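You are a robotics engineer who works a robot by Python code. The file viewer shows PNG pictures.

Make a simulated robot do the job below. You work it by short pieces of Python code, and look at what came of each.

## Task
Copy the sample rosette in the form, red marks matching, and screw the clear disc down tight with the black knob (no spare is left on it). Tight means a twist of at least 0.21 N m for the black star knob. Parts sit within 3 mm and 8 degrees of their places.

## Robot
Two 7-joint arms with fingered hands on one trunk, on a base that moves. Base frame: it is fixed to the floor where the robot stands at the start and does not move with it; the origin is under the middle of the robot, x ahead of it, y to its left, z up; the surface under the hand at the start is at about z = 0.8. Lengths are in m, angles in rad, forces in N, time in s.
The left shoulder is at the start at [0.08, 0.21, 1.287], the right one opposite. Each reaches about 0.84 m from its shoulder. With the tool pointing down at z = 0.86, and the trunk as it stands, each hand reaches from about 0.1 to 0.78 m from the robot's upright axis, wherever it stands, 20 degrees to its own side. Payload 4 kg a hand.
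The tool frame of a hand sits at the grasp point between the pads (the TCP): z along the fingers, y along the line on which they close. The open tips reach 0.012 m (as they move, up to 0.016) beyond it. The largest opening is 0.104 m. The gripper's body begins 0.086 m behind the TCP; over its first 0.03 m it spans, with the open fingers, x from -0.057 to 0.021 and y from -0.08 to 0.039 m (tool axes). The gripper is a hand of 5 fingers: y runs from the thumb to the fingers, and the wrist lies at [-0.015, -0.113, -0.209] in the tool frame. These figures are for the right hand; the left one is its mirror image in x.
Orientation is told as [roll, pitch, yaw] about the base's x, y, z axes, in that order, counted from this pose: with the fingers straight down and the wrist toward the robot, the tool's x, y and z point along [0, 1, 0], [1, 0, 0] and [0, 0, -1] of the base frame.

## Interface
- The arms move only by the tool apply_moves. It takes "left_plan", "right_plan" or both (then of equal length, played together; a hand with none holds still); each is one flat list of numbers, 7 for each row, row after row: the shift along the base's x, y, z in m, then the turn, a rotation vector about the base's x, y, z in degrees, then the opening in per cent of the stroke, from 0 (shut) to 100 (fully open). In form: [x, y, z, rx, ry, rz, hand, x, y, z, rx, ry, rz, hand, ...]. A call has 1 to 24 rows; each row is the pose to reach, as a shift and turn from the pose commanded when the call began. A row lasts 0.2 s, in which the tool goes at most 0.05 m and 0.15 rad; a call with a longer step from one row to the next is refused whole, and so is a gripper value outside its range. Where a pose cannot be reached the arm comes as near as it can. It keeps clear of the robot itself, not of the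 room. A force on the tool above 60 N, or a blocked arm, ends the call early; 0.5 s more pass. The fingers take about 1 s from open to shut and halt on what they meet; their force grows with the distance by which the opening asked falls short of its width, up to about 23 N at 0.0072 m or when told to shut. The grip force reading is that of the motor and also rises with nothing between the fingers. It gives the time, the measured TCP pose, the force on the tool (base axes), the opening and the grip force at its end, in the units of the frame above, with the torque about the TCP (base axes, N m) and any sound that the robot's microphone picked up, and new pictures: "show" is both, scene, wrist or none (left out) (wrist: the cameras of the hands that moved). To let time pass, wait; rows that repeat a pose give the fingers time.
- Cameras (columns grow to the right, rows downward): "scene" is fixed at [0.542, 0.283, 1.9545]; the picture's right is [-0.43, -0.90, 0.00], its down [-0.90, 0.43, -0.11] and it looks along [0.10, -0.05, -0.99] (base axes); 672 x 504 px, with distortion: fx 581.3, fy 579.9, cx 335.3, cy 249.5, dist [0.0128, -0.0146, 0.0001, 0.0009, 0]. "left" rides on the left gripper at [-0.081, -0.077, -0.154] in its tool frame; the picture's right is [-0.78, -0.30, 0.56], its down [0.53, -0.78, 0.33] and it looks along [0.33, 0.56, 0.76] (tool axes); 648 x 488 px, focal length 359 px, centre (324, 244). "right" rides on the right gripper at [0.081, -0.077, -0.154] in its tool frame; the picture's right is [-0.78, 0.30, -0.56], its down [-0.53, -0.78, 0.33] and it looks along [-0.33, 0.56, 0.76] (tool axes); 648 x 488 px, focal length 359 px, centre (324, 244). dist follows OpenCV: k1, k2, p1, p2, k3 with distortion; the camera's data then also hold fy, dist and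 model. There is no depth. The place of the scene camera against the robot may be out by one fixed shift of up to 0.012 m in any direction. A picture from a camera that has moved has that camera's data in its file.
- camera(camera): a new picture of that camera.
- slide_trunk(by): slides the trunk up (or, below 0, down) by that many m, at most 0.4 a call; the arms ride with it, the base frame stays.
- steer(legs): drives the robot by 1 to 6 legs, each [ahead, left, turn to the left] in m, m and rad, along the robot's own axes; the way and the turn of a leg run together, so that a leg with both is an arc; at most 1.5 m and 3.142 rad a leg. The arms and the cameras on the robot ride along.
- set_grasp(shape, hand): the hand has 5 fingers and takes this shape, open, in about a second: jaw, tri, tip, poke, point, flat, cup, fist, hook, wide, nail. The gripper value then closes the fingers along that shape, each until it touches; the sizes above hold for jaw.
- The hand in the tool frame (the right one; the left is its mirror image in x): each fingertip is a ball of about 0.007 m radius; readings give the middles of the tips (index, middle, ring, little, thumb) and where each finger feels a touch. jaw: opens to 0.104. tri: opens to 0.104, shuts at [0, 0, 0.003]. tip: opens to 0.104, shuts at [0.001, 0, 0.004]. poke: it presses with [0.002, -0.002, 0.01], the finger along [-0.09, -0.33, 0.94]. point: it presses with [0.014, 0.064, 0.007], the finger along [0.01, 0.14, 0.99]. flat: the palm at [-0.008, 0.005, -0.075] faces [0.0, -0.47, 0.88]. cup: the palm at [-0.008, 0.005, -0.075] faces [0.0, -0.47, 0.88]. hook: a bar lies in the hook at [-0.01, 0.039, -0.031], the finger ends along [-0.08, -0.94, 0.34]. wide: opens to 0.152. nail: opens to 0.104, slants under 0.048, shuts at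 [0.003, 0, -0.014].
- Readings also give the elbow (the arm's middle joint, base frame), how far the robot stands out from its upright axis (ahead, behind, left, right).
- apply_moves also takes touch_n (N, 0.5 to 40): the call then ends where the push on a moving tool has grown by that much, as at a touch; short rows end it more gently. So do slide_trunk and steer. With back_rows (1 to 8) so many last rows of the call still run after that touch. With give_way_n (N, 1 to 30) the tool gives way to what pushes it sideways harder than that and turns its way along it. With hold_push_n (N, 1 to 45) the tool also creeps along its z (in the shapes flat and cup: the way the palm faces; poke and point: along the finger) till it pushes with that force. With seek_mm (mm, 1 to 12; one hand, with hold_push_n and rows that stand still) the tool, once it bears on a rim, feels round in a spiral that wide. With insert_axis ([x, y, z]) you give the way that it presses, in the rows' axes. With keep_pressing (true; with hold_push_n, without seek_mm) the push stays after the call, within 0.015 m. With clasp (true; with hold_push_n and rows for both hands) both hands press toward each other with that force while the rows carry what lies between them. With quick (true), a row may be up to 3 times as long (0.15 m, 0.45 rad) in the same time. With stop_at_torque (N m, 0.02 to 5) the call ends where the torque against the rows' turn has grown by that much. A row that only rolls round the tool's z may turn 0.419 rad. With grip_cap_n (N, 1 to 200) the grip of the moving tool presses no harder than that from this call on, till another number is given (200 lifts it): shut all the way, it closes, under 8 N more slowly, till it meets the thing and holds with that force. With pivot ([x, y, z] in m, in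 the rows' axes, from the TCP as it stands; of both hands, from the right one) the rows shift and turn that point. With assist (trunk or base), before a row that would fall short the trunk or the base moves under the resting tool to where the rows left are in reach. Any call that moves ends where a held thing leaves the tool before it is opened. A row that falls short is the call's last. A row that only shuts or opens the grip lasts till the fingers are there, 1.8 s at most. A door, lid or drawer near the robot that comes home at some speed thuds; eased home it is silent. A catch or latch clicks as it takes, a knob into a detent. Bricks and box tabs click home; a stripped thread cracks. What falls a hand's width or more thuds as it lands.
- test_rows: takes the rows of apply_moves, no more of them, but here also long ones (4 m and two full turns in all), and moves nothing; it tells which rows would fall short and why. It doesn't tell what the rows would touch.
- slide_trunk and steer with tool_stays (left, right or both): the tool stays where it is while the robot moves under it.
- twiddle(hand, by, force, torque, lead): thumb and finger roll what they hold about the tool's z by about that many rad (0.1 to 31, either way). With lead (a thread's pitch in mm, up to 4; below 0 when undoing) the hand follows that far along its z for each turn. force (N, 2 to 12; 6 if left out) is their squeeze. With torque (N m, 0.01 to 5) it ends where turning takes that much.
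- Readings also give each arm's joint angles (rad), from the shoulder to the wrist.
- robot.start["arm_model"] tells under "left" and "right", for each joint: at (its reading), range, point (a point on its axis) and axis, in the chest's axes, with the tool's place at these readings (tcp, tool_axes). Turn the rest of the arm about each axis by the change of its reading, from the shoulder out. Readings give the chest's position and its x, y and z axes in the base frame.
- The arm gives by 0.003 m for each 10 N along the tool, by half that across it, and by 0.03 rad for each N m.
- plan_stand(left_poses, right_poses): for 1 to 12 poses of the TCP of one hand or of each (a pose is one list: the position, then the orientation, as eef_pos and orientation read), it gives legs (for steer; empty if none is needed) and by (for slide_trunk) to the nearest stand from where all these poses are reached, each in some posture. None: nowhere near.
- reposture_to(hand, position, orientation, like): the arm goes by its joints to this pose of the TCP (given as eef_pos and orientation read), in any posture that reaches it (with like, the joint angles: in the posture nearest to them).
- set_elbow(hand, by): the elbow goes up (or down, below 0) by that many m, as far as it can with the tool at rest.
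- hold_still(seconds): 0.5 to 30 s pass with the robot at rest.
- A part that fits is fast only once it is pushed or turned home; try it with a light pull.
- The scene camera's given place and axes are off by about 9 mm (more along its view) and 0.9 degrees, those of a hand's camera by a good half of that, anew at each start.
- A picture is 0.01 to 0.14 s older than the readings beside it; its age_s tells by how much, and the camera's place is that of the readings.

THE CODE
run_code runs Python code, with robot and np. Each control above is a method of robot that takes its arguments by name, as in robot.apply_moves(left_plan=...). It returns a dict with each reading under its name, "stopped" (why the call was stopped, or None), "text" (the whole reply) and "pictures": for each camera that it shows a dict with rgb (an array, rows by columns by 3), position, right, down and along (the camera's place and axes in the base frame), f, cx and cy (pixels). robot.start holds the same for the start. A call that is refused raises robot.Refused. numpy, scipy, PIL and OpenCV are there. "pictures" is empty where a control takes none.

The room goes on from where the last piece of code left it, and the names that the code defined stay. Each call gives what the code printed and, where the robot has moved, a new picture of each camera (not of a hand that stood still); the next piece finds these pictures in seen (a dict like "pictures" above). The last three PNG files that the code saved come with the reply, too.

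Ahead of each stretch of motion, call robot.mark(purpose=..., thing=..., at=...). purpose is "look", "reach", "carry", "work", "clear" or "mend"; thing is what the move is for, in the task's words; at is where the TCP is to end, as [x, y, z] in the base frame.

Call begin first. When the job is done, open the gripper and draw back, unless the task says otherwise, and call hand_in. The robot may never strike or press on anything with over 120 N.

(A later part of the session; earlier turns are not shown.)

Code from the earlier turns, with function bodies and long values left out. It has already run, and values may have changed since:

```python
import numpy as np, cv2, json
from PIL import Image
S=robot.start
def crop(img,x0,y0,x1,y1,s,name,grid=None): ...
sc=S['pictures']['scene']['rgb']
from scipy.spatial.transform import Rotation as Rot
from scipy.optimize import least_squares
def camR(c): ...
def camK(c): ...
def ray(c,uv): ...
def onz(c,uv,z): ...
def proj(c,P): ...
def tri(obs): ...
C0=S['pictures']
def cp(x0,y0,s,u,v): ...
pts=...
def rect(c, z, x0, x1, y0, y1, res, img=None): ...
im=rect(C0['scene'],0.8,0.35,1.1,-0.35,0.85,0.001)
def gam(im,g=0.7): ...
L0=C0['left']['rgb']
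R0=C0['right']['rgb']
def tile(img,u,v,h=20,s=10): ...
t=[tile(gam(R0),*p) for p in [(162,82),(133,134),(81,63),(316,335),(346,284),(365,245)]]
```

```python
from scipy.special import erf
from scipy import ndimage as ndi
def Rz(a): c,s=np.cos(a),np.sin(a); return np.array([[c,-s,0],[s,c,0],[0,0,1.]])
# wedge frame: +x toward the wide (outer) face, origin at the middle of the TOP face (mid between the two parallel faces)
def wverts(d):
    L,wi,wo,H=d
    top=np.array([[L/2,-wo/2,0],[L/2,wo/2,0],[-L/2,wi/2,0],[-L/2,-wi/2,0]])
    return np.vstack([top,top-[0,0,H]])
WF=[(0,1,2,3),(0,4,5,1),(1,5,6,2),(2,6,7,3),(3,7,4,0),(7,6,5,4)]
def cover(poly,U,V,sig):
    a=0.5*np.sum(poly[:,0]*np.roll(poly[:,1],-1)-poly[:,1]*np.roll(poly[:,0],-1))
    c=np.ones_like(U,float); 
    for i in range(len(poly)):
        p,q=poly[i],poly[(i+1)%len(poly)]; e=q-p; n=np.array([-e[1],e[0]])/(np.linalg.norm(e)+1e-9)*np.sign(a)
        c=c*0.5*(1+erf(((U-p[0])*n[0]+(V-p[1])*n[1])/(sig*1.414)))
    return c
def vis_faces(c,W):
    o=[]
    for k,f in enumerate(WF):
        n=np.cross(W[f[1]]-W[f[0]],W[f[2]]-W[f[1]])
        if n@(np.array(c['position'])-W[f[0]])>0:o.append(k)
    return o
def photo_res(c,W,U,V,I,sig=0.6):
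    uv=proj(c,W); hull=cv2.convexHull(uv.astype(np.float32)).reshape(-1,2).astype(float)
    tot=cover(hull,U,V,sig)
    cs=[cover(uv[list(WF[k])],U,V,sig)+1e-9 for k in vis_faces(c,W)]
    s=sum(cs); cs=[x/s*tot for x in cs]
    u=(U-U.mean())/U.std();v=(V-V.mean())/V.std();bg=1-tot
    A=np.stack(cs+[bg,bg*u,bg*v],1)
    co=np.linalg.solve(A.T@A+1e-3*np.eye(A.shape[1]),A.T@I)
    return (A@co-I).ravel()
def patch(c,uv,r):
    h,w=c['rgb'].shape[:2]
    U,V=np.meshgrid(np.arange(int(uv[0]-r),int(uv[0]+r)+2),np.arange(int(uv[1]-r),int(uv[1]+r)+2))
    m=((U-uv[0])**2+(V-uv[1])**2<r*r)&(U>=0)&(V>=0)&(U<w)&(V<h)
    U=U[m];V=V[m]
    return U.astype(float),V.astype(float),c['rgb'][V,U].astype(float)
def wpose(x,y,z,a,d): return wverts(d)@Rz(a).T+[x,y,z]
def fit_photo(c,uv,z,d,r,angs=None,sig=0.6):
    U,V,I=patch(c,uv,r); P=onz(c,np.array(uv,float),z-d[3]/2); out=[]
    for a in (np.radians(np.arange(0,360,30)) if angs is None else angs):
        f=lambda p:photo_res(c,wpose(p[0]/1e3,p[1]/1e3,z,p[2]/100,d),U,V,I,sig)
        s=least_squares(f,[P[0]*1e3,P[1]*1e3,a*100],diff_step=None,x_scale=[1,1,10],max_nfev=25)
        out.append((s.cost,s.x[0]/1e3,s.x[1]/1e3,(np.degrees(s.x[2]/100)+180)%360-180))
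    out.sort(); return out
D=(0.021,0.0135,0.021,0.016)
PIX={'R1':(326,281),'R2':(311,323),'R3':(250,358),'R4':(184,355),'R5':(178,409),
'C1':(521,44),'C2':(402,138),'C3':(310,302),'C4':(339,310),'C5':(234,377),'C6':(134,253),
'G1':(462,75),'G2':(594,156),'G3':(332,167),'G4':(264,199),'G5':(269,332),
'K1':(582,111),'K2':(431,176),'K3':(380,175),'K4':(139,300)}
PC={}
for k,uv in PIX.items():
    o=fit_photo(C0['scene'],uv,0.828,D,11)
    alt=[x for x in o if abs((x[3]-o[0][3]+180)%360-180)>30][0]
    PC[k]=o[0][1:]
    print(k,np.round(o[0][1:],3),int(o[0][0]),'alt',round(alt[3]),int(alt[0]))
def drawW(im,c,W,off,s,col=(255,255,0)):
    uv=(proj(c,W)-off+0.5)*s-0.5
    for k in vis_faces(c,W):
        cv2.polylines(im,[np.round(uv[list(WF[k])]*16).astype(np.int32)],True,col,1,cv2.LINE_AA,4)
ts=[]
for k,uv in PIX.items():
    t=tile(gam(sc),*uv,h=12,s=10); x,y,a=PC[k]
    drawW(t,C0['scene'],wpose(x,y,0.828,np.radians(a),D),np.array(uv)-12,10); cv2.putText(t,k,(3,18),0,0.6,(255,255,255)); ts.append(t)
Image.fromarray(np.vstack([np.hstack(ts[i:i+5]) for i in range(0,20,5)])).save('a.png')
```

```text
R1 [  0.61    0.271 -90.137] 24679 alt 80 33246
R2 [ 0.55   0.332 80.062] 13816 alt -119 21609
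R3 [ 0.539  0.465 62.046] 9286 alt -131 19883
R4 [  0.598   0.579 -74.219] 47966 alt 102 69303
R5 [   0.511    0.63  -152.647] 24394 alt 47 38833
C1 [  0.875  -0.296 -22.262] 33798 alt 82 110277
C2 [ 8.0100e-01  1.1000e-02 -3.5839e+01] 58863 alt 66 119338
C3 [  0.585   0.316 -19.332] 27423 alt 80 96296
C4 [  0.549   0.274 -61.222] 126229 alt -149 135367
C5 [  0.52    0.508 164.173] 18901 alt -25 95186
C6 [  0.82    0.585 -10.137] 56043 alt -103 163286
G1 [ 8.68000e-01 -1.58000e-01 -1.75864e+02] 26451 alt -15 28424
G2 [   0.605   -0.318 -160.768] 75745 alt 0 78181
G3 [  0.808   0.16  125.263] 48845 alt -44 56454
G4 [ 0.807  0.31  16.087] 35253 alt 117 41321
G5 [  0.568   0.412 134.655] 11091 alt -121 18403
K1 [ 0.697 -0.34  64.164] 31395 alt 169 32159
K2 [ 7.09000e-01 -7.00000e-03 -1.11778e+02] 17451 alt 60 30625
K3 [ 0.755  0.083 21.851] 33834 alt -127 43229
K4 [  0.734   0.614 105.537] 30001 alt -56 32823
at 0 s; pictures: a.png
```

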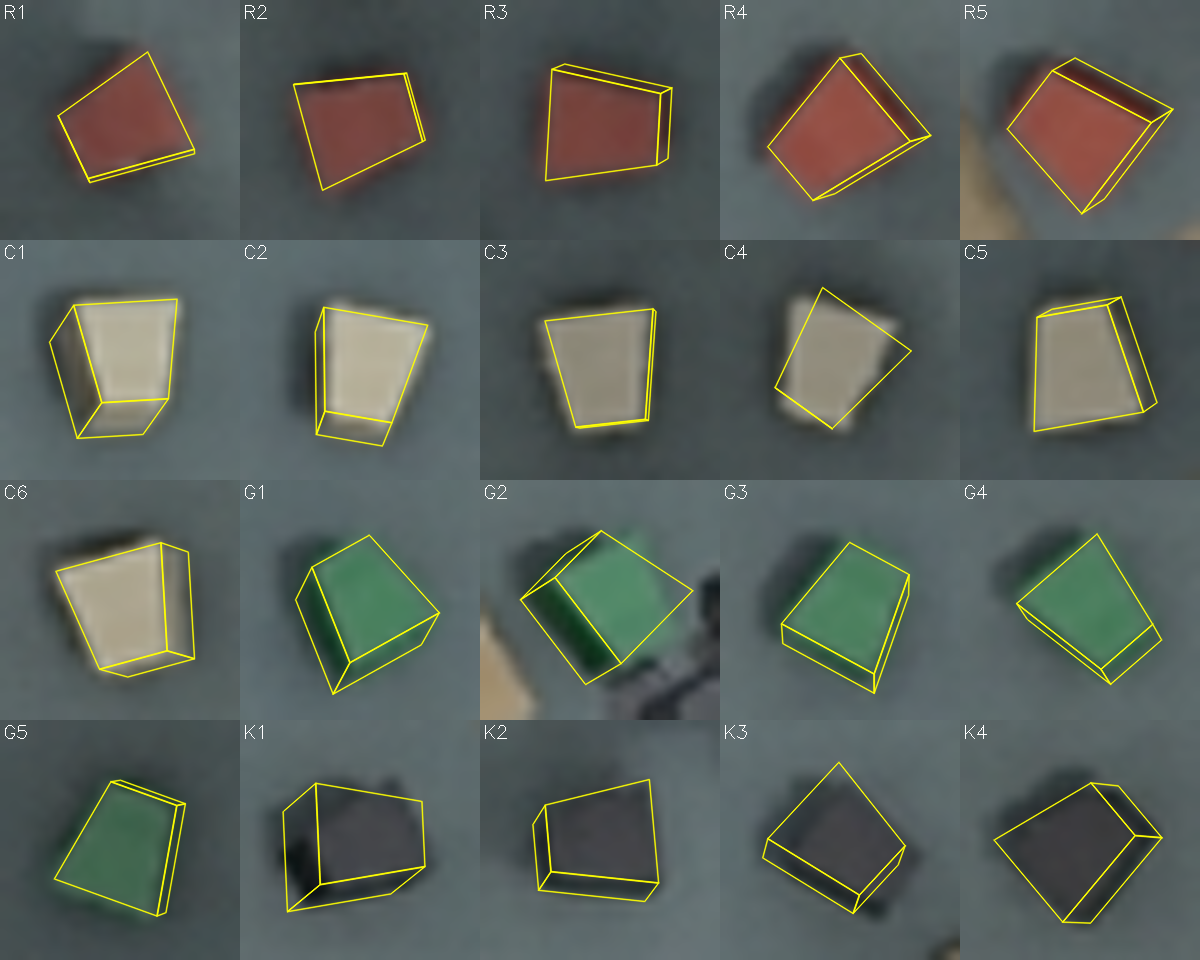

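```python
HP={'left':{'C2':(411,89),'K2':(453,118),'C4':(324,324),'R1':(313,284),'C3':(293,315),'G3':(329,149),'K3':(384,140)},
'right':{'C2':(162,82),'K2':(133,134),'K3':(81,63),'G2':(316,335),'K1':(346,284),'G1':(285,133),'C1':(353,181)}}
ts=[]
for h in HP:
    c=C0[h]
    for k,uv in HP[h].items():
        o=fit_photo(c,uv,0.828,D,17)
        alt=[x for x in o if abs((x[3]-o[0][3]+180)%360-180)>30][0]
        U,V,I=patch(c,uv,17)
        f=lambda p:photo_res(c,wpose(p[0]/1e3,p[1]/1e3,0.828,p[2]/100,p[3:]/1e3),U,V,I)
        s=least_squares(f,np.r_[o[0][1]*1e3,o[0][2]*1e3,np.radians(o[0][3])*100,np.array(D)*1e3])
        print(h,k,np.round(o[0][1:],3),int(o[0][0]),'alt',round(alt[3]),int(alt[0]),'free',np.round(s.x[:2]),round(np.degrees(s.x[2]/100),1),np.round(s.x[3:],1))
        t=tile(gam(c['rgb']),*uv,h=17,s=5); p=s.x
        drawW(t,c,wpose(p[0]/1e3,p[1]/1e3,0.828,p[2]/100,p[3:]/1e3),np.array(uv)-17,5); cv2.putText(t,k,(3,18),0,0.6,(255,255,255)); ts.append(t)
Image.fromarray(np.vstack([np.hstack(ts[i:i+7]) for i in range(0,14,7)])).save('a.png')
```

```text
left C2 [ 8.0300e-01  1.7000e-02 -3.8119e+01] 95000 alt -150 246253 free [803.  17.] -37.9 [23.1 13.1 22.6 15.8]
left K2 [ 7.10000e-01 -2.00000e-03 -1.14001e+02] 71856 alt 152 74518 free [710.   0.] -106.3 [23.  13.6 27.1 12.5]
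left C4 [  0.548   0.283 -43.214] 62064 alt 150 159211 free [548. 283.] -42.8 [22.2 14.4 20.1 19. ]
left R1 [  0.61    0.279 -88.567] 41695 alt 172 57091 free [610. 279.] -88.6 [21.  13.5 21.  16. ]
left C3 [  0.585   0.325 -18.172] 45887 alt 174 141004 free [585. 325.] -17.0 [23.  13.5 21.8 17.9]
left G3 [  0.812   0.169 127.656] 20023 alt -133 24159 free [812. 169.] 127.7 [22.  14.  21.6 16. ]
left K3 [ 0.753  0.088 28.744] 57886 alt -120 132047 free [753.  88.] 28.7 [21.  13.5 21.  16. ]
right C2 [ 7.8200e-01  1.2000e-02 -3.9485e+01] 77062 alt 142 240235 free [782.  12.] -40.2 [21.7 13.5 19.7 12.4]
right K2 [ 6.95000e-01 -5.00000e-03 -1.07621e+02] 25741 alt 149 43374 free [695.  -5.] -107.6 [21.  13.5 21.  16. ]
right K3 [ 0.734  0.081 29.149] 46147 alt 128 75526 free [734.  81.] 29.1 [21.  13.5 21.  16. ]
right G2 [ 0.592 -0.313  2.383] 60252 alt 104 84911 free [ 592. -312.] -0.3 [21.7 11.5 21.  12.7]
right K1 [  0.685  -0.332 -93.799] 38280 alt 84 71145 free [ 685. -332.] -93.8 [21.  13.5 21.  16. ]
right G1 [ 8.50000e-01 -1.50000e-01 -1.72068e+02] 44494 alt 90 46184 free [ 850. -150.] -172.1 [21.  13.5 21.  16. ]
right C1 [  0.858  -0.287 -23.922] 77374 alt 83 139104 free [ 858. -287.] -24.0 [22.  13.3 21.7 15.7]
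at 0 s; pictures: a.png
```

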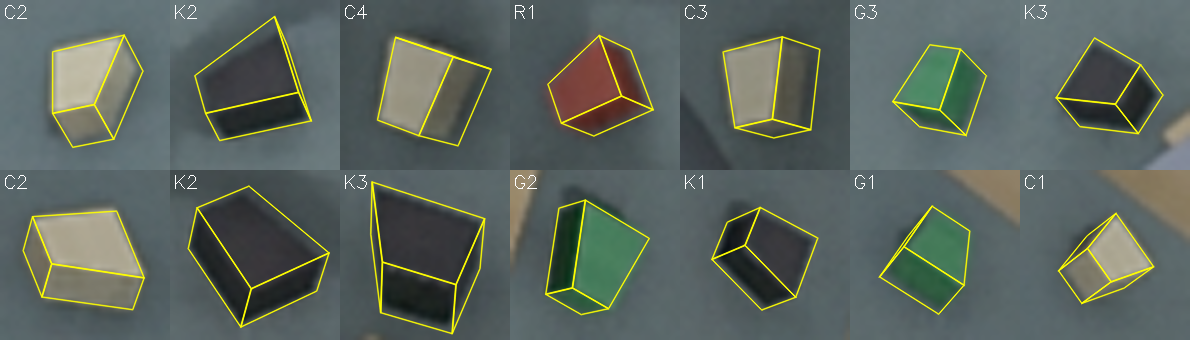

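```python
def photo_res(c,W,U,V,I,sig=0.6):
    uv=proj(c,W); hull=uv[cv2.convexHull(uv.astype(np.float32),returnPoints=False).ravel()]
    tot=cover(hull,U,V,sig)
    cs=[cover(uv[list(WF[k])],U,V,sig)+1e-9 for k in vis_faces(c,W)]
    s=sum(cs); cs=[x/s*tot for x in cs]
    u=(U-U.mean())/U.std();v=(V-V.mean())/V.std();bg=1-tot
    A=np.stack(cs+[bg,bg*u,bg*v],1)
    co=np.linalg.solve(A.T@A+1e-3*np.eye(A.shape[1]),A.T@I)
    return (A@co-I).ravel()
PC.update(C4=(0.549,0.274,-43),G2=(0.603,-0.321,2),K1=(0.697,-0.341,-94),K3=(0.752,0.080,29),K2=(0.709,-0.007,-108),G1=(0.868,-0.158,-173))
sc0=onz(C0['scene'],cp(420,10,5,475,698),0.812); mk=onz(C0['scene'],cp(420,10,5,586,887),0.812)
a0=np.arctan2(*(mk-sc0)[[1,0]]); print(sc0,np.degrees(a0))
seq=''
for i in range(18):
    a=a0+np.radians(20*i); uv=proj(C0['scene'],sc0+0.056*np.array([np.cos(a),np.sin(a),0]))
    col=sc[int(round(uv[1]))-1:int(round(uv[1]))+2,int(round(uv[0]))-1:int(round(uv[0]))+2].reshape(-1,3).mean(0)
    k='K' if col.max()<70 else 'C' if col.min()>85 else 'R' if col[0]>col[1] else 'G'
    seq+=k; print(i,k,col.round())
print(seq)
AM=S['arm_model']
R0T=np.array([[0,1,0],[1,0,0],[0,0,-1.]]).T
def toolR(o): return Rot.from_euler('xyz',o).as_matrix()@R0T
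def fk(h,q,full=False):
    m=AM[h]; R=np.eye(3); t=np.zeros(3); ps=[];ax=[]
    for i in range(7):
        a=np.array(m['axis'][i]);a=a/np.linalg.norm(a);p=np.array(m['point'][i])
        ps.append(R@p+t);ax.append(R@a)
        Ri=Rot.from_rotvec(a*(q[i]-m['at'][i])).as_matrix()
        t=t+R@(p-Ri@p); R=R@Ri
    P=R@np.array(m['tcp'])+t; RT=R@np.array(m['tool_axes']).T
    return (P,RT,np.array(ps),np.array(ax)) if full else (P,RT)
def ik(h,P,RT,q0,it=60,marg=0.04):
    lo,hi=np.array(AM[h]['range']).T; q=np.array(q0,float)
    for _ in range(it):
        p,R,ps,ax=fk(h,q,True)
        e=np.r_[P-p,0.25*Rot.from_matrix(RT@R.T).as_rotvec()]
        if np.linalg.norm(e)<2e-4:break
        J=np.vstack([np.cross(ax,p-ps).T,0.25*ax.T])
        for _2 in range(3):
            dq=J.T@np.linalg.solve(J@J.T+2e-4*np.eye(6),e)
            bad=((q+dq>hi-marg)&(q>=hi-marg-1e-6))|((q+dq<lo+marg)&(q<=lo+marg+1e-6))
            if not bad.any():break
            J[:,bad]=0
        q=np.clip(q+dq*min(1,0.3/max(1e-9,abs(dq).max())),lo+marg,hi-marg)
    return q,np.linalg.norm(e)
def yawrange(h,P,chest):
    P=np.array(P)-chest; sh=np.array(AM[h]['point'][1]); y0=np.arctan2(P[1]-sh[1],P[0]-sh[0])
    y0=np.radians(round(np.degrees(y0)/10)*10)
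    q,e=ik(h,P,toolR([0,0,y0]),AM[h]['at'],150)
    if e>1e-3:return None
    o=[]
    for sg in(-1,1):
        qq=q;y=y0
        while abs(y-y0)<3.3:
            q2,e=ik(h,P,toolR([0,0,y+sg*np.radians(10)]),qq)
            if e>1e-3:break
            y+=sg*np.radians(10);qq=q2
        o.append(int(round(np.degrees(y))))
    return o
for ch in ([0.15,0,1.287],[0.15,0.1,1.287],[0.15,0.1,1.2]):
    print(ch)
    for k,p in [('form',(0.615,0.14))]+[(k,PC[k][:2]) for k in ('R5','R1','G4','G3','C2','G1','G2','K1')]:
        print(k,yawrange('left',[*p,0.825],np.array(ch)),yawrange('right',[*p,0.825],np.array(ch)))
```

```text
[ 0.68564503 -0.18654302  0.812     ] -177.5294247090786
0 K [45. 47. 51.]
1 G [ 53. 109.  73.]
2 R [130.  58.  51.]
3 C [165. 161. 139.]
4 G [ 53. 107.  71.]
5 R [126.  56.  48.]
6 G [ 51. 105.  70.]
7 K [41. 43. 47.]
8 C [158. 154. 130.]
9 R [123.  53.  45.]
10 K [28. 29. 33.]
11 C [107. 103.  87.]
12 K [33. 68. 47.]
13 R [84. 37. 33.]
14 K [34. 69. 46.]
15 C [110. 106.  89.]
16 R [102.  44.  38.]
17 C [165. 161. 137.]
KGRCGRGKCRKCKRKCRC
[0.15, 0, 1.287]
form [-200, 170] [-50, 120]
R5 [-30, 160] None
R1 [-180, 190] [0, 90]
G4 [-40, 70] None
G3 [-60, 60] None
C2 [-60, 30] [-30, 60]
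G1 None [-20, 20]
G2 [-60, -30] [-200, 170]
K1 None [-130, 90]
[0.15, 0.1, 1.287]
form [-190, 140] [-100, 150]
R5 [-120, 210] None
R1 [-200, 180] [-40, 120]
G4 [-50, 70] None
G3 [-60, 40] [-10, 40]
C2 [-40, 0] [-50, 60]
G1 None [-30, 10]
G2 None [-190, 130]
K1 None [-120, 60]
[0.15, 0.1, 1.2]
form [-210, 160] [-130, 200]
R5 [-140, 230] None
R1 [-200, 180] [-60, 130]
G4 [-70, 80] None
G3 [-70, 60] [-30, 60]
C2 [-60, 20] [-70, 80]
G1 None [-60, 30]
G2 None [-210, 160]
K1 None [-140, 70]
at 0 s; pictures: none, as the robot has not moved
```

```python
SEQ='KGRCGRGKCRKCGRGCRC'
FC=np.array([0.615,0.137]);FA=2.5
def wrap(a): return (a+180)%360-180
def pocket_xy(i,r=0.056): a=np.radians(FA+20*i); return FC+r*np.array([np.cos(a),np.sin(a)])
import itertools
def sigmin(h,q):
    p,R,ps,ax=fk(h,q,True); J=np.vstack([np.cross(ax,p-ps).T,0.25*ax.T]); return np.linalg.svd(J)[1][-1]
def ikpath(h,P,yaw,chest,q0=None):
    P=np.array(P)-chest; sh=np.array(AM[h]['point'][1]); y0=np.degrees(np.arctan2(P[1]-sh[1],P[0]-sh[0]))
    q,e=ik(h,P,toolR([0,0,np.radians(y0)]),AM[h]['at'] if q0 is None else q0,150)
    for y in np.linspace(y0,yaw,int(abs(yaw-y0)/15)+2)[1:]:
        q,e=ik(h,P,toolR([0,0,np.radians(y)]),q)
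    return q,e
PLAN=[('left','R1',16,-89),('left','C3',3,-18),('left','C4',11,137),('left','R2',5,-100),('left','G5',6,-45),('left','R3',2,62),('left','C5',8,-16),('left','R4',13,106),('left','R5',9,27),('left','G4',14,16),('left','G3',4,-53),('left','K3',0,29),
('right','K2',7,72),('right','C2',15,-38),('right','K1',10,86),('right','G2',1,2),('right','G1',12,7),('right','C1',17,-23)]
for ch in ([0.16,0.05,1.2],[0.16,0.05,1.15],[0.16,0.0,1.17],[0.16,0.1,1.17]):
    print(ch)
    for h,k,i,y1 in PLAN:
        y2=y1+wrap(FA+20*i-PC[k][2]); 
        q1,e1=ikpath(h,[*PC[k][:2],0.825],y1,np.array(ch)); q2,e2=ikpath(h,[*pocket_xy(i),0.84],y2,np.array(ch))
        el=fk(h,q1,True)[2][3]+ch; el2=fk(h,q2,True)[2][3]+ch
        print(' ',h,k,i,SEQ[i],y1,round(y2),'err mm',round(e1*1e3,1),round(e2*1e3,1),'q4,q6',np.round(q1[[3,5]],2),np.round(q2[[3,5]],2),'elbow',np.round(el,2),np.round(el2,2))
print(onz(C0['right'],(360,133),0.81),onz(C0['right'],(402,166),0.81))
print('knob',onz(C0['scene'],cp(420,10,5,752,330),0.84),'disc',onz(C0['scene'],cp(160,220,9,482,496),0.815),onz(C0['scene'],cp(160,220,9,464,488),0.84))
```

```text
0 -78 err mm 0.0 0.0 q4,q6 [ 1.44 -1.96] [ 1.6  -1.83] elbow [0.3  0.41 0.94] [0.33 0.28 0.91]
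  left G5 6 G -45 -57 err mm 0.1 0.1 q4,q6 [ 1.58 -1.87] [ 1.82 -1.66] elbow [0.31 0.3  0.91] [0.27 0.26 0.9 ]
  left R3 2 R 62 42 err mm 0.2 0.1 q4,q6 [ 1.93 -1.43] [ 1.6  -1.69] elbow [0.23 0.25 0.9 ] [0.33 0.24 0.91]
  left C5 8 C -16 -18 err mm 0.1 0.0 q4,q6 [ 1.63 -1.77] [ 2.06 -1.37] elbow [0.3  0.3  0.91] [0.2  0.27 0.9 ]
  left R4 13 R 106 83 err mm 0.1 0.1 q4,q6 [ 1.26 -1.57] [ 1.2  -1.96] elbow [0.39 0.29 0.94] [0.32 0.1  0.96]
  left R5 9 R 27 2 err mm 0.1 0.1 q4,q6 [ 1.52 -1.42] [ 2.03 -1.45] elbow [0.32 0.33 0.92] [0.22 0.27 0.9 ]
  left G4 14 G 16 -78 err mm 0.1 0.1 q4,q6 [ 1.12 -1.15] [ 1.49 -1.61] elbow [0.41 0.27 0.95] [0.35 0.26 0.92]
  left G3 4 G -53 -96 err mm 0.0 0.0 q4,q6 [ 0.77 -1.24] [ 1.36 -1.93] elbow [0.45 0.27 0.99] [0.37 0.29 0.93]
  left K3 0 K 29 2 err mm 0.1 0.0 q4,q6 [ 1.08 -1.43] [ 1.68 -1.39] elbow [0.4  0.19 0.96] [0.31 0.25 0.91]
  right K2 7 K 72 -38 err mm 0.1 0.1 q4,q6 [ 1.15 -1.46] [ 1.17 -1.91] elbow [ 0.4  -0.18  0.95] [ 0.36 -0.03  0.96]
  right C2 15 C -38 -60 err mm 0.2 0.0 q4,q6 [ 0.75 -1.38] [ 1.03 -1.93] elbow [ 0.44 -0.08  1.  ] [ 0.39 -0.04  0.97]
  right K1 10 K 86 22 err mm 0.2 0.0 q4,q6 [ 0.44 -1.78] [ 1.77 -1.42] elbow [ 0.44 -0.3   1.04] [ 0.29 -0.14  0.91]
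  right G2 1 G 2 22 err mm 0.1 0.1 q4,q6 [ 1.76 -1.44] [ 1.33 -1.28] elbow [ 0.27 -0.18  0.9 ] [ 0.38 -0.1   0.94]
  right G1 12 G 7 62 err mm 0.0 0.1 q4,q6 [ 0.73 -0.99] [ 1.66 -1.43] elbow [ 0.46 -0.18  1.  ] [ 0.32 -0.15  0.91]
  right C1 17 C -23 -18 err mm 0.1 0.1 q4,q6 [ 0.59 -0.94] [ 1.25 -1.58] elbow [ 0.47 -0.21  1.02] [ 0.38 -0.08  0.95]
[0.16, 0.05, 1.15]
  left R1 16 R -89 -36 err mm 0.0 0.0 q4,q6 [ 1.45 -1.97] [ 1.71 -1.53] elbow [0.36 0.36 0.89] [0.35 0.25 0.87]
  left C3 3 C -18 64 err mm 0.1 0.1 q4,q6 [ 2.   -1.65] [ 1.58 -1.97] elbow [0.27 0.27 0.85] [0.35 0.19 0.88]
  left C4 11 C 137 42 err mm 0.0 0.1 q4,q6 [ 1.51 -1.97] [ 1.78 -1.97] elbow [0.36 0.06 0.97] [0.3  0.19 0.87]
  left R2 5 R -100 -78 err mm 0.0 0.0 q4,q6 [ 1.52 -1.96] [ 1.67 -1.95] elbow [0.31 0.44 0.92] [0.35 0.28 0.87]
  left G5 6 G -45 -57 err mm 0.2 0.1 q4,q6 [ 1.66 -1.97] [ 1.9  -1.81] elbow [0.32 0.33 0.87] [0.31 0.27 0.86]
  left R3 2 R 62 42 err mm 0.1 0.1 q4,q6 [ 2.02 -1.6 ] [ 1.67 -1.83] elbow [0.26 0.26 0.85] [0.35 0.23 0.87]
  left C5 8 C -16 -18 err mm 0.1 0.0 q4,q6 [ 1.71 -1.91] [ 2.15 -1.58] elbow [0.32 0.32 0.87] [0.24 0.26 0.85]
  left R4 13 R 106 83 err mm 0.1 0.0 q4,q6 [ 1.34 -1.68] [ 1.27 -1.96] elbow [0.4 0.3 0.9] [0.31 0.06 0.94]
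  left R5 9 R 27 2 err mm 0.1 0.1 q4,q6 [ 1.6  -1.57] [ 2.12 -1.66] elbow [0.33 0.34 0.88] [0.25 0.26 0.85]
  left G4 14 G 16 -78 err mm 0.1 0.1 q4,q6 [ 1.2  -1.29] [ 1.56 -1.73] elbow [0.42 0.27 0.91] [0.38 0.26 0.88]
  left G3 4 G -53 -96 err mm 0.2 0.0 q4,q6 [ 0.87 -1.36] [ 1.43 -1.97] elbow [0.46 0.27 0.95] [0.39 0.32 0.9 ]
  left K3 0 K 29 2 err mm 0.1 0.0 q4,q6 [ 1.16 -1.56] [ 1.75 -1.56] elbow [0.41 0.19 0.92] [0.34 0.24 0.87]
  right K2 7 K 72 -38 err mm 0.1 0.1 q4,q6 [ 1.23 -1.58] [ 1.24 -1.97] elbow [ 0.42 -0.17  0.91] [ 0.34 -0.    0.91]
  right C2 15 C -38 -60 err mm 0.2 0.1 q4,q6 [ 0.84 -1.5 ] [ 1.1  -1.97] elbow [ 0.45 -0.08  0.96] [ 0.37 -0.    0.93]
  right K1 10 K 86 22 err mm 0.1 0.0 q4,q6 [ 0.57 -1.9 ] [ 1.84 -1.59] elbow [ 0.45 -0.31  0.99] [ 0.32 -0.13  0.86]
  right G2 1 G 2 22 err mm 0.1 0.1 q4,q6 [ 1.84 -1.6 ] [ 1.4  -1.42] elbow [ 0.3  -0.19  0.86] [ 0.39 -0.09  0.9 ]
  right G1 12 G 7 62 err mm 0.0 0.1 q4,q6 [ 0.82 -1.12] [ 1.74 -1.57] elbow [ 0.47 -0.18  0.96] [ 0.35 -0.15  0.87]
  right C1 17 C -23 -18 err mm 0.1 0.1 q4,q6 [ 0.7  -1.08] [ 1.32 -1.7 ] elbow [ 0.48 -0.21  0.97] [ 0.39 -0.07  0.91]
[0.16, 0.0, 1.17]
  left R1 16 R -89 -36 err mm 0.0 0.0 q4,q6 [ 1.34 -1.97] [ 1.72 -1.51] elbow [0.35 0.33 0.92] [0.33 0.21 0.88]
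  left C3 3 C -18 64 err mm 0.1 0.1 q4,q6 [ 1.88 -1.64] [ 1.64 -1.91] elbow [0.27 0.22 0.87] [0.34 0.18 0.89]
  left C4 11 C 137 42 err mm 0.0 0.0 q4,q6 [ 1.51 -1.97] [ 1.87 -1.93] elbow [0.37 0.05 0.95] [0.29 0.19 0.88]
  left R2 5 R -100 -78 err mm 0.0 0.0 q4,q6 [ 1.37 -1.96] [ 1.61 -1.97] elbow [0.3  0.4  0.95] [0.34 0.24 0.89]
  left G5 6 G -45 -57 err mm 0.0 0.1 q4,q6 [ 1.48 -1.97] [ 1.84 -1.83] elbow [0.34 0.29 0.9 ] [0.3  0.22 0.88]
  left R3 2 R 62 42 err mm 0.1 0.1 q4,q6 [ 1.9  -1.48] [ 1.72 -1.72] elbow [0.27 0.22 0.87] [0.33 0.19 0.88]
  left C5 8 C -16 -18 err mm 0.0 0.0 q4,q6 [ 1.51 -1.85] [ 2.14 -1.51] elbow [0.33 0.3  0.9 ] [0.22 0.21 0.87]
  left R4 13 R 106 83 err mm 0.1 0.1 q4,q6 [ 1.18 -1.53] [ 1.4  -1.96] elbow [0.41 0.27 0.93] [0.31 0.05 0.93]
  left R5 9 R 27 2 err mm 0.2 0.0 q4,q6 [ 1.38 -1.48] [ 2.15 -1.52] elbow [0.34 0.32 0.91] [0.21 0.22 0.87]
  left G4 14 G 16 -78 err mm 0.0 0.1 q4,q6 [ 1.14 -1.21] [ 1.56 -1.77] elbow [0.42 0.24 0.93] [0.36 0.22 0.9 ]
  left G3 4 G -53 -96 err mm 0.1 0.0 q4,q6 [ 0.82 -1.36] [ 1.37 -1.97] elbow [0.46 0.24 0.97] [0.38 0.29 0.92]
  left K3 0 K 29 2 err mm 0.1 0.1 q4,q6 [ 1.25 -1.49] [ 1.78 -1.47] elbow [0.4  0.16 0.92] [0.31 0.2  0.88]
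  right K2 7 K 72 -38 err mm 0.1 0.1 q4,q6 [ 1.16 -1.46] [ 0.97 -1.92] elbow [ 0.42 -0.21  0.93] [ 0.37 -0.04  0.96]
  right C2 15 C -38 -60 err mm 0.0 0.1 q4,q6 [ 0.62 -1.43] [ 0.85 -1.95] elbow [ 0.46 -0.1   1.  ] [ 0.4  -0.05  0.97]
  right K1 10 K 86 22 err mm 0.1 0.1 q4,q6 [ 0.74 -1.88] [ 1.68 -1.52] elbow [ 0.44 -0.33  0.98] [ 0.34 -0.16  0.89]
  right G2 1 G 2 22 err mm 0.0 0.0 q4,q6 [ 1.9 -1.5] [ 1.21 -1.33] elbow [ 0.27 -0.22  0.87] [ 0.4  -0.12  0.93]
  right G1 12 G 7 62 err mm 0.0 0.1 q4,q6 [ 0.79 -1.06] [ 1.62 -1.44] elbow [ 0.46 -0.21  0.97] [ 0.35 -0.19  0.89]
  right C1 17 C -23 -18 err mm 0.0 0.1 q4,q6 [ 0.72 -1.07] [ 1.11 -1.63] elbow [ 0.47 -0.24  0.98] [ 0.4  -0.09  0.95]
[0.16, 0.1, 1.17]
  left R1 16 R -89 -36 err mm 0.0 0.0 q4,q6 [ 1.48 -1.97] [ 1.63 -1.42] elbow [0.36 0.35 0.9 ] [0.35 0.29 0.89]
  left C3 3 C -18 64 err mm 0.0 0.1 q4,q6 [ 2.02 -1.51] [ 1.45 -1.97] elbow [0.24 0.31 0.87] [0.35 0.23 0.9 ]
  left C4 11 C 137 42 err mm 0.0 0.0 q4,q6 [ 1.43 -1.97] [ 1.61 -1.97] elbow [0.34 0.09 0.99] [0.31 0.23 0.89]
  left R2 5 R -100 -78 err mm 0.0 0.1 q4,q6 [ 1.57 -1.96] [ 1.66 -1.81] elbow [0.31 0.45 0.91] [0.34 0.32 0.89]
  left G5 6 G -45 -57 err mm 0.0 0.1 q4,q6 [ 1.76 -1.9 ] [ 1.87 -1.67] elbow [0.3  0.34 0.88] [0.29 0.31 0.87]
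  left R3 2 R 62 42 err mm 0.1 0.0 q4,q6 [ 2.04 -1.6 ] [ 1.55 -1.82] elbow [0.23 0.31 0.87] [0.35 0.26 0.9 ]
  left C5 8 C -16 -18 err mm 0.1 0.0 q4,q6 [ 1.84 -1.82] [ 2.06 -1.51] elbow [0.29 0.33 0.87] [0.24 0.31 0.87]
  left R4 13 R 106 83 err mm 0.1 0.1 q4,q6 [ 1.41 -1.74] [ 1.07 -1.96] elbow [0.38 0.33 0.91] [0.32 0.1  0.97]
  left R5 9 R 27 2 err mm 0.1 0.0 q4,q6 [ 1.75 -1.52] [ 2.   -1.63] elbow [0.3  0.35 0.88] [0.26 0.31 0.87]
  left G4 14 G 16 -78 err mm 0.0 0.0 q4,q6 [ 1.18 -1.26] [ 1.49 -1.6 ] elbow [0.41 0.31 0.93] [0.38 0.3  0.9 ]
  left G3 4 G -53 -96 err mm 0.1 0.0 q4,q6 [ 0.82 -1.26] [ 1.42 -1.91] elbow [0.46 0.31 0.97] [0.38 0.33 0.91]
  left K3 0 K 29 2 err mm 0.1 0.1 q4,q6 [ 0.99 -1.51] [ 1.65 -1.51] elbow [0.42 0.21 0.95] [0.34 0.28 0.89]
  right K2 7 K 72 -38 err mm 0.1 0.1 q4,q6 [ 1.21 -1.6 ] [ 1.42 -1.97] elbow [ 0.41 -0.14  0.93] [0.34 0.   0.91]
  right C2 15 C -38 -60 err mm 0.1 0.0 q4,q6 [ 0.94 -1.45] [ 1.26 -1.97] elbow [ 0.44 -0.05  0.95] [0.37 0.   0.92]
  right K1 10 K 86 22 err mm 0.1 0.1 q4,q6 [ 0.12 -1.75] [ 1.94 -1.51] elbow [ 0.46 -0.28  1.07] [ 0.28 -0.1   0.87]
  right G2 1 G 2 22 err mm 0.0 0.0 q4,q6 [ 1.69 -1.56] [ 1.51 -1.39] elbow [ 0.31 -0.15  0.88] [ 0.37 -0.07  0.9 ]
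  right G1 12 G 7 62 err mm 0.1 0.0 q4,q6 [ 0.75 -1.07] [ 1.78 -1.59] elbow [ 0.46 -0.15  0.98] [ 0.32 -0.11  0.88]
  right C1 17 C -23 -18 err mm 0.0 0.1 q4,q6 [ 0.55 -0.96] [ 1.44 -1.65] elbow [ 0.48 -0.18  1.  ] [ 0.37 -0.05  0.91]
[ 0.98720564 -0.27113181  0.81      ] [ 0.99513861 -0.38096812  0.81      ]
knob [ 0.76797446 -0.34394904  0.84      ] disc [0.71724225 0.46491652 0.815     ] [0.71662388 0.4636789  0.84      ]
at 0 s; pictures: none, as the robot has not moved
```

```python
for uv in [(437,368),(490,338),(408,440),(598,437),(548,357)]: print(uv,np.round(onz(C0['scene'],uv,0.2),3))
LOG=[]   # (tag, cam name, picture, readings)
def keep(tag,r):
    for n,p in r['pictures'].items(): LOG.append((tag,n,p,{k:v for k,v in r.items() if k not in('pictures','text','arm_model')}))
keep('start',S)
robot.mark(purpose='reach',thing='wedges on the table',at=[0.59,0.175,1.0])
r=robot.set_grasp(shape='tip',hand='left')
r=robot.set_grasp(shape='tip',hand='right')
r=robot.steer(legs=[[0.15,0.03,0]]); keep('steer',r)
print(r['stopped'],r['robot x, y, heading'])
for n in('left','right'): keep('steer',robot.camera(camera=n))
r=robot.slide_trunk(by=-0.07)
print(r['text'])
```

```text
(437, 368) [0.271 0.079 0.2  ]
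(490, 338) [ 0.281 -0.103  0.2  ]
(408, 440) [0.122 0.249 0.2  ]
(598, 437) [-0.109 -0.255  0.2  ]
(548, 357) [ 0.157 -0.232  0.2  ]
None [0.153, 0.031, 0.002]
t: 5.3
left_eef_pos: [0.5891, 0.1755, 1.0026]
left_orientation: [0.002, 0.0, -0.001]
left_contact_force: [1.0, -0.3, -0.2]
left_ft_torque: [-0.02, -0.02, 0.01]
left_grip_width: 0.1042
left_finger_force: 0.1
left_shape: tip
left_fingertips: [[-0.0004, 0.0579, 0.002], [0.0091, -0.003, -0.047], [0.025, -0.007, -0.0548], [0.0359, -0.008, -0.0613], [0.0005, -0.0604, 0.0024]]
left_joint angles: [-0.099, 0.476, -0.117, 2.159, -0.087, -1.997, 0.159]
left_elbow: [0.3486, 0.2319, 0.9415]
right_eef_pos: [0.659, -0.1572, 0.9919]
right_orientation: [0.0, 0.001, 0.003]
right_contact_force: [-1.0, 0.0, 0.0]
right_ft_torque: [0.02, -0.01, -0.04]
right_grip_width: 0.1041
right_finger_force: 0.0
right_shape: tip
right_fingertips: [[0.0008, 0.0577, 0.0022], [-0.0087, -0.0034, -0.0476], [-0.0253, -0.0075, -0.054], [-0.0363, -0.0087, -0.0622], [0.0002, -0.06, 0.0025]]
right_joint angles: [0.059, 0.571, -0.099, 1.911, 0.03, -1.834, 0.059]
right_elbow: [0.3734, -0.1895, 0.9549]
trunk travel left (down, up): [-0.592, 0.248]
robot x, y, heading: [0.1529, 0.031, 0.002]
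stands out: [0.577, 0.27, 0.281, 0.278]
chest position: [0.1542, 0.03, 1.2167]
chest axes: [[1.0, 0.0015, -0.0024], [-0.0015, 1.0, 0.0001], [0.0024, -0.0001, 1.0]]
at 5 s; pictures: scene, right, left
```

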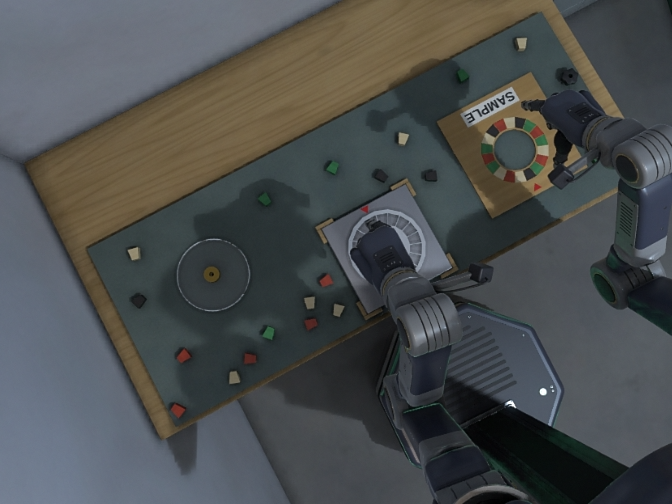

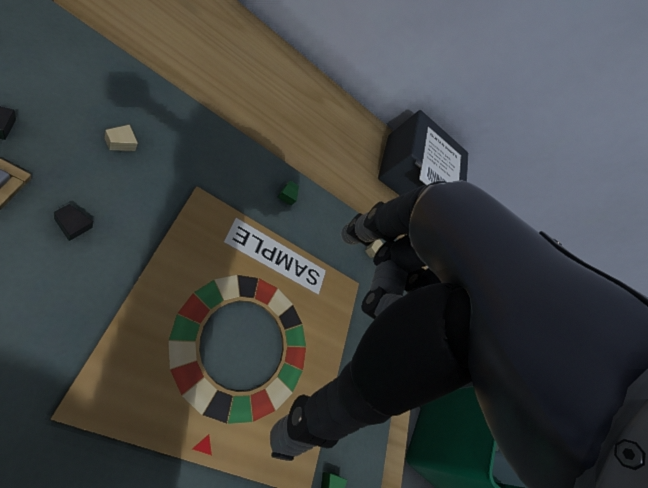

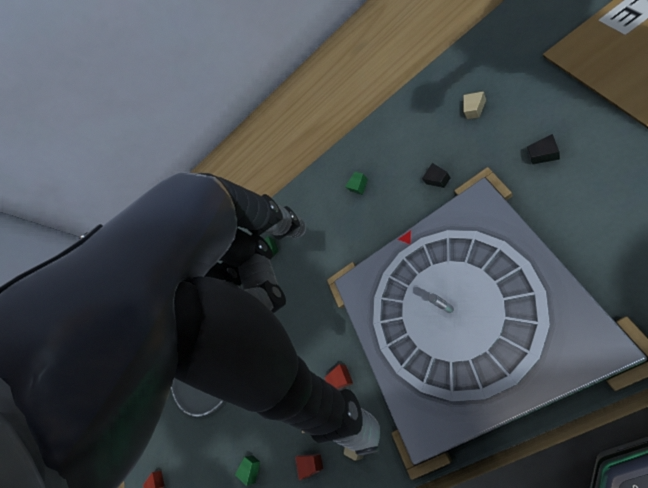

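```python
def keepseen(tag,rd):
    for n,p in seen.items(): LOG.append((tag,n,p,{k:v for k,v in rd.items() if k not in('pictures','text','arm_model')}))
keepseen('low',r); LAST=r
print([(i,l[0],l[1]) for i,l in enumerate(LOG)])
CAL={'left':np.zeros(6),'right':np.zeros(6),'scene':np.zeros(6)}  # shift (m) and turn (rad) in camera axes
def corr(p,d):
    R=camR(p); c=dict(p); Rn=Rot.from_rotvec(d[3:]).as_matrix().T@R
    c['position']=np.array(p['position'])+R.T@d[:3]; c['right'],c['down'],c['along']=Rn
    return c
def cam(i): return corr(LOG[i][2],CAL[LOG[i][1]])
def form_edges(F,G):
    # F: x,y,z(top of the walls),angle of pocket 0 ; G: inner apothem, outer apothem, wall thickness, rim outer apothem
    ri,ro,t,rr=G; h=np.radians(10); w=lambda r:r*np.tan(h)-t/2/np.cos(h)
    q=np.array([[ro,-w(ro),0],[ro,w(ro),0],[ri,w(ri),0],[ri,-w(ri),0],[rr,-rr*np.tan(h),0],[rr,rr*np.tan(h),0]])
    a=F[3]+np.radians(20)*np.arange(18); c,s=np.cos(a)[:,None],np.sin(a)[:,None]
    Q=np.stack([c*q[:,0]-s*q[:,1]+F[0],s*q[:,0]+c*q[:,1]+F[1],np.zeros((18,6))+F[2]],2)
    return np.stack([Q[:,[0,1,2,3,5]],Q[:,[1,2,3,0,4]]],2).reshape(-1,2,3)   # dark side is to the left (seen from above)
def samp(img,pts):
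    return np.stack([ndi.map_coordinates(img[...,k],[pts[...,1],pts[...,0]],order=1,mode='nearest') for k in range(3)],-1)
def find_edges(c,E,search,mode,mask=None,step=3.0,mar=2.0,thr=4,ids=None):
    img=cv2.GaussianBlur(c['rgb'].astype(np.float32),(0,0),0.6); H,W=img.shape[:2]; out=[]
    uv=proj(c,E.reshape(-1,3)).reshape(-1,2,2); ss=np.arange(-search-1,search+1.01,0.25)
    for j,(p,q) in enumerate(uv):
        if ids is not None and j not in ids: continue
        l=np.linalg.norm(q-p)
        if l<2*mar+1 or l>400: continue
        t=(q-p)/l; n=np.array([t[1],-t[0]])   # left side seen from above
        k=max(1,int((l-2*mar)/step))
        for s in mar+(np.arange(k)+.5)*(l-2*mar)/k:
            m=p+t*s
            if not(4<m[0]<W-5 and 4<m[1]<H-5):continue
            if mask is not None and mask[int(round(m[1])),int(round(m[0]))]:continue
            P=m+ss[:,None,None]*n+np.array([-1,0,1])[None,:,None]*t
            pr=samp(img,P).mean(1); g=(pr[4:]-pr[:-4]); sm=ss[2:-2]
            g=-g.mean(1) if mode=='dark' else np.linalg.norm(g,axis=1)/1.732
            pk=[i for i in range(1,len(g)-1) if g[i]>=g[i-1] and g[i]>g[i+1] and g[i]>thr]
            if not pk:continue
            i=max(pk,key=lambda i:g[i]*np.exp(-0.5*(sm[i]/search)**2))
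            a,b=max(0,i-3),min(len(g),i+4); w=np.clip(g[a:b]-0.6*g[i],0,None); d=(w*sm[a:b]).sum()/w.sum()
            out.append((j,*(m+d*n),g[i]))
    return np.array(out).reshape(-1,4)
def eres(c,E,ob):
    if len(ob)==0:return np.zeros(0)
    uv=proj(c,E.reshape(-1,3)).reshape(-1,2,2)[ob[:,0].astype(int)]
    t=uv[:,1]-uv[:,0]; t/=np.linalg.norm(t,axis=1,keepdims=True); d=ob[:,1:3]-uv[:,0]
    return d[:,0]*t[:,1]-d[:,1]*t[:,0]
def show(c,Es,box,s,name=None,obs=None,g=0.8):
    x0,y0,x1,y1=[int(v) for v in box]; x0=max(x0,0);y0=max(y0,0)
    im=cv2.resize(gam(c['rgb'],g)[y0:y1,x0:x1],None,fx=s,fy=s,interpolation=cv2.INTER_CUBIC)
    for E,col in Es:
        uv=(proj(c,E.reshape(-1,3)).reshape(-1,2,2)-[x0,y0]+.5)*s-.5
        for p,q in uv:
            if max(abs(p).max(),abs(q).max())<2e4: cv2.line(im,tuple(np.round(p*16).astype(int)),tuple(np.round(q*16).astype(int)),col,1,cv2.LINE_AA,4)
    if obs is not None:
        for o in obs: cv2.circle(im,tuple(np.round(((o[1:3]-[x0,y0]+.5)*s-.5)*16).astype(int)),24,(255,0,255),-1,cv2.LINE_AA,4)
    if name: Image.fromarray(im).save(name)
    return im
G=np.array([0.045,0.0685,0.0015,0.0755])
def fit_form(c,F,G,searches=(3,2,1.5),freeG=False,mask=None,ids=None):
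    F=np.array(F,float);G=np.array(G,float)
    for s in searches:
        ob=find_edges(c,form_edges(F,G),s,'dark',mask,ids=ids)
        def f(p): return eres(c,form_edges([p[0],p[1],F[2],p[2]],p[3:] if freeG else G),ob)
        o=least_squares(f,np.r_[F[0],F[1],F[3],G if freeG else []],loss='soft_l1',f_scale=0.3,x_scale=0.001)
        F[[0,1,3]]=o.x[:3]
        if freeG:G=o.x[3:]
    return F,G,ob,np.sqrt(np.mean(f(o.x)**2))
FOBS={}
for i,uv in [(2,cp(270,60,4,468,672)),(7,None),(8,None),(0,cp(280,130,5,535,588))]:
    if LOG[i][1]=='right':continue
    print(i,LOG[i][:2])
```

```text
[(0, 'start', 'scene'), (1, 'start', 'right'), (2, 'start', 'left'), (3, 'steer', 'scene'), (4, 'steer', 'left'), (5, 'steer', 'right'), (6, 'low', 'scene'), (7, 'low', 'right'), (8, 'low', 'left')]
2 ('start', 'left')
8 ('low', 'left')
0 ('start', 'scene')
at 5 s; pictures: none, as the robot has not moved
```

```python
Image.fromarray(np.hstack([LOG[4][2]['rgb'],LOG[5][2]['rgb']])).save('a.png')
def form_init(c,z,F0,G,span=0.02,mask=None):
    # coarse search: bright on the walls, dark in the pockets
    g=cv2.GaussianBlur(c['rgb'].astype(np.float32).mean(2),(0,0),0.8); best=None
    a=F0[3]+np.radians(20)*np.arange(18); u=lambda a:np.c_[np.cos(a),np.sin(a),0*a]
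    B=np.vstack([u(a)*0.072,u(a)*0.041,u(a+np.radians(10))*0.05,u(a+np.radians(10))*0.063]); K=np.vstack([u(a)*0.066,u(a)*0.048,u(a)*0.057,u(a)*0.080])
    for dx in np.arange(-span,span,0.001):
        for dy in np.arange(-span,span,0.001):
            o=np.array([F0[0]+dx,F0[1]+dy,z]); v=ndi.map_coordinates(g,proj(c,np.vstack([B,K])+o).T[::-1],order=1,mode='nearest')
            sc_=v[:72].mean()-v[72:].mean()
            if best is None or sc_>best[0]:best=(sc_,o)
    return np.r_[best[1],F0[3]]
FV={}
for i in (0,2,4,8):
    c=cam(i); F=form_init(c,0.832,[0.615,0.14,0,np.radians(2.5)],G)
    F,G1,ob,rms=fit_form(c,F,G,freeG=True); FV[i]=ob
    print(i,np.round(F[:3],4),np.degrees(F[3]).round(2),np.round(G1*1e3,2),len(ob),round(rms,2))
_=show(c,[(form_edges(F,G1),(255,255,0))],(365,220,560,410),6,'b.png',ob)
```

```text
0 [0.6172 0.1361 0.832 ] 2.69 [44.36 67.42  3.43 74.74] 180 0.13
2 [0.6161 0.1432 0.832 ] 2.62 [45.08 67.54  3.22 75.72] 287 0.21
4 [0.6134 0.1435 0.832 ] 2.52 [44.58 67.19  2.41 74.93] 484 0.17
8 [0.6127 0.1445 0.832 ] 2.56 [44.55 67.12  2.25 74.84] 572 0.19
at 5 s; pictures: a.png, b.png
```

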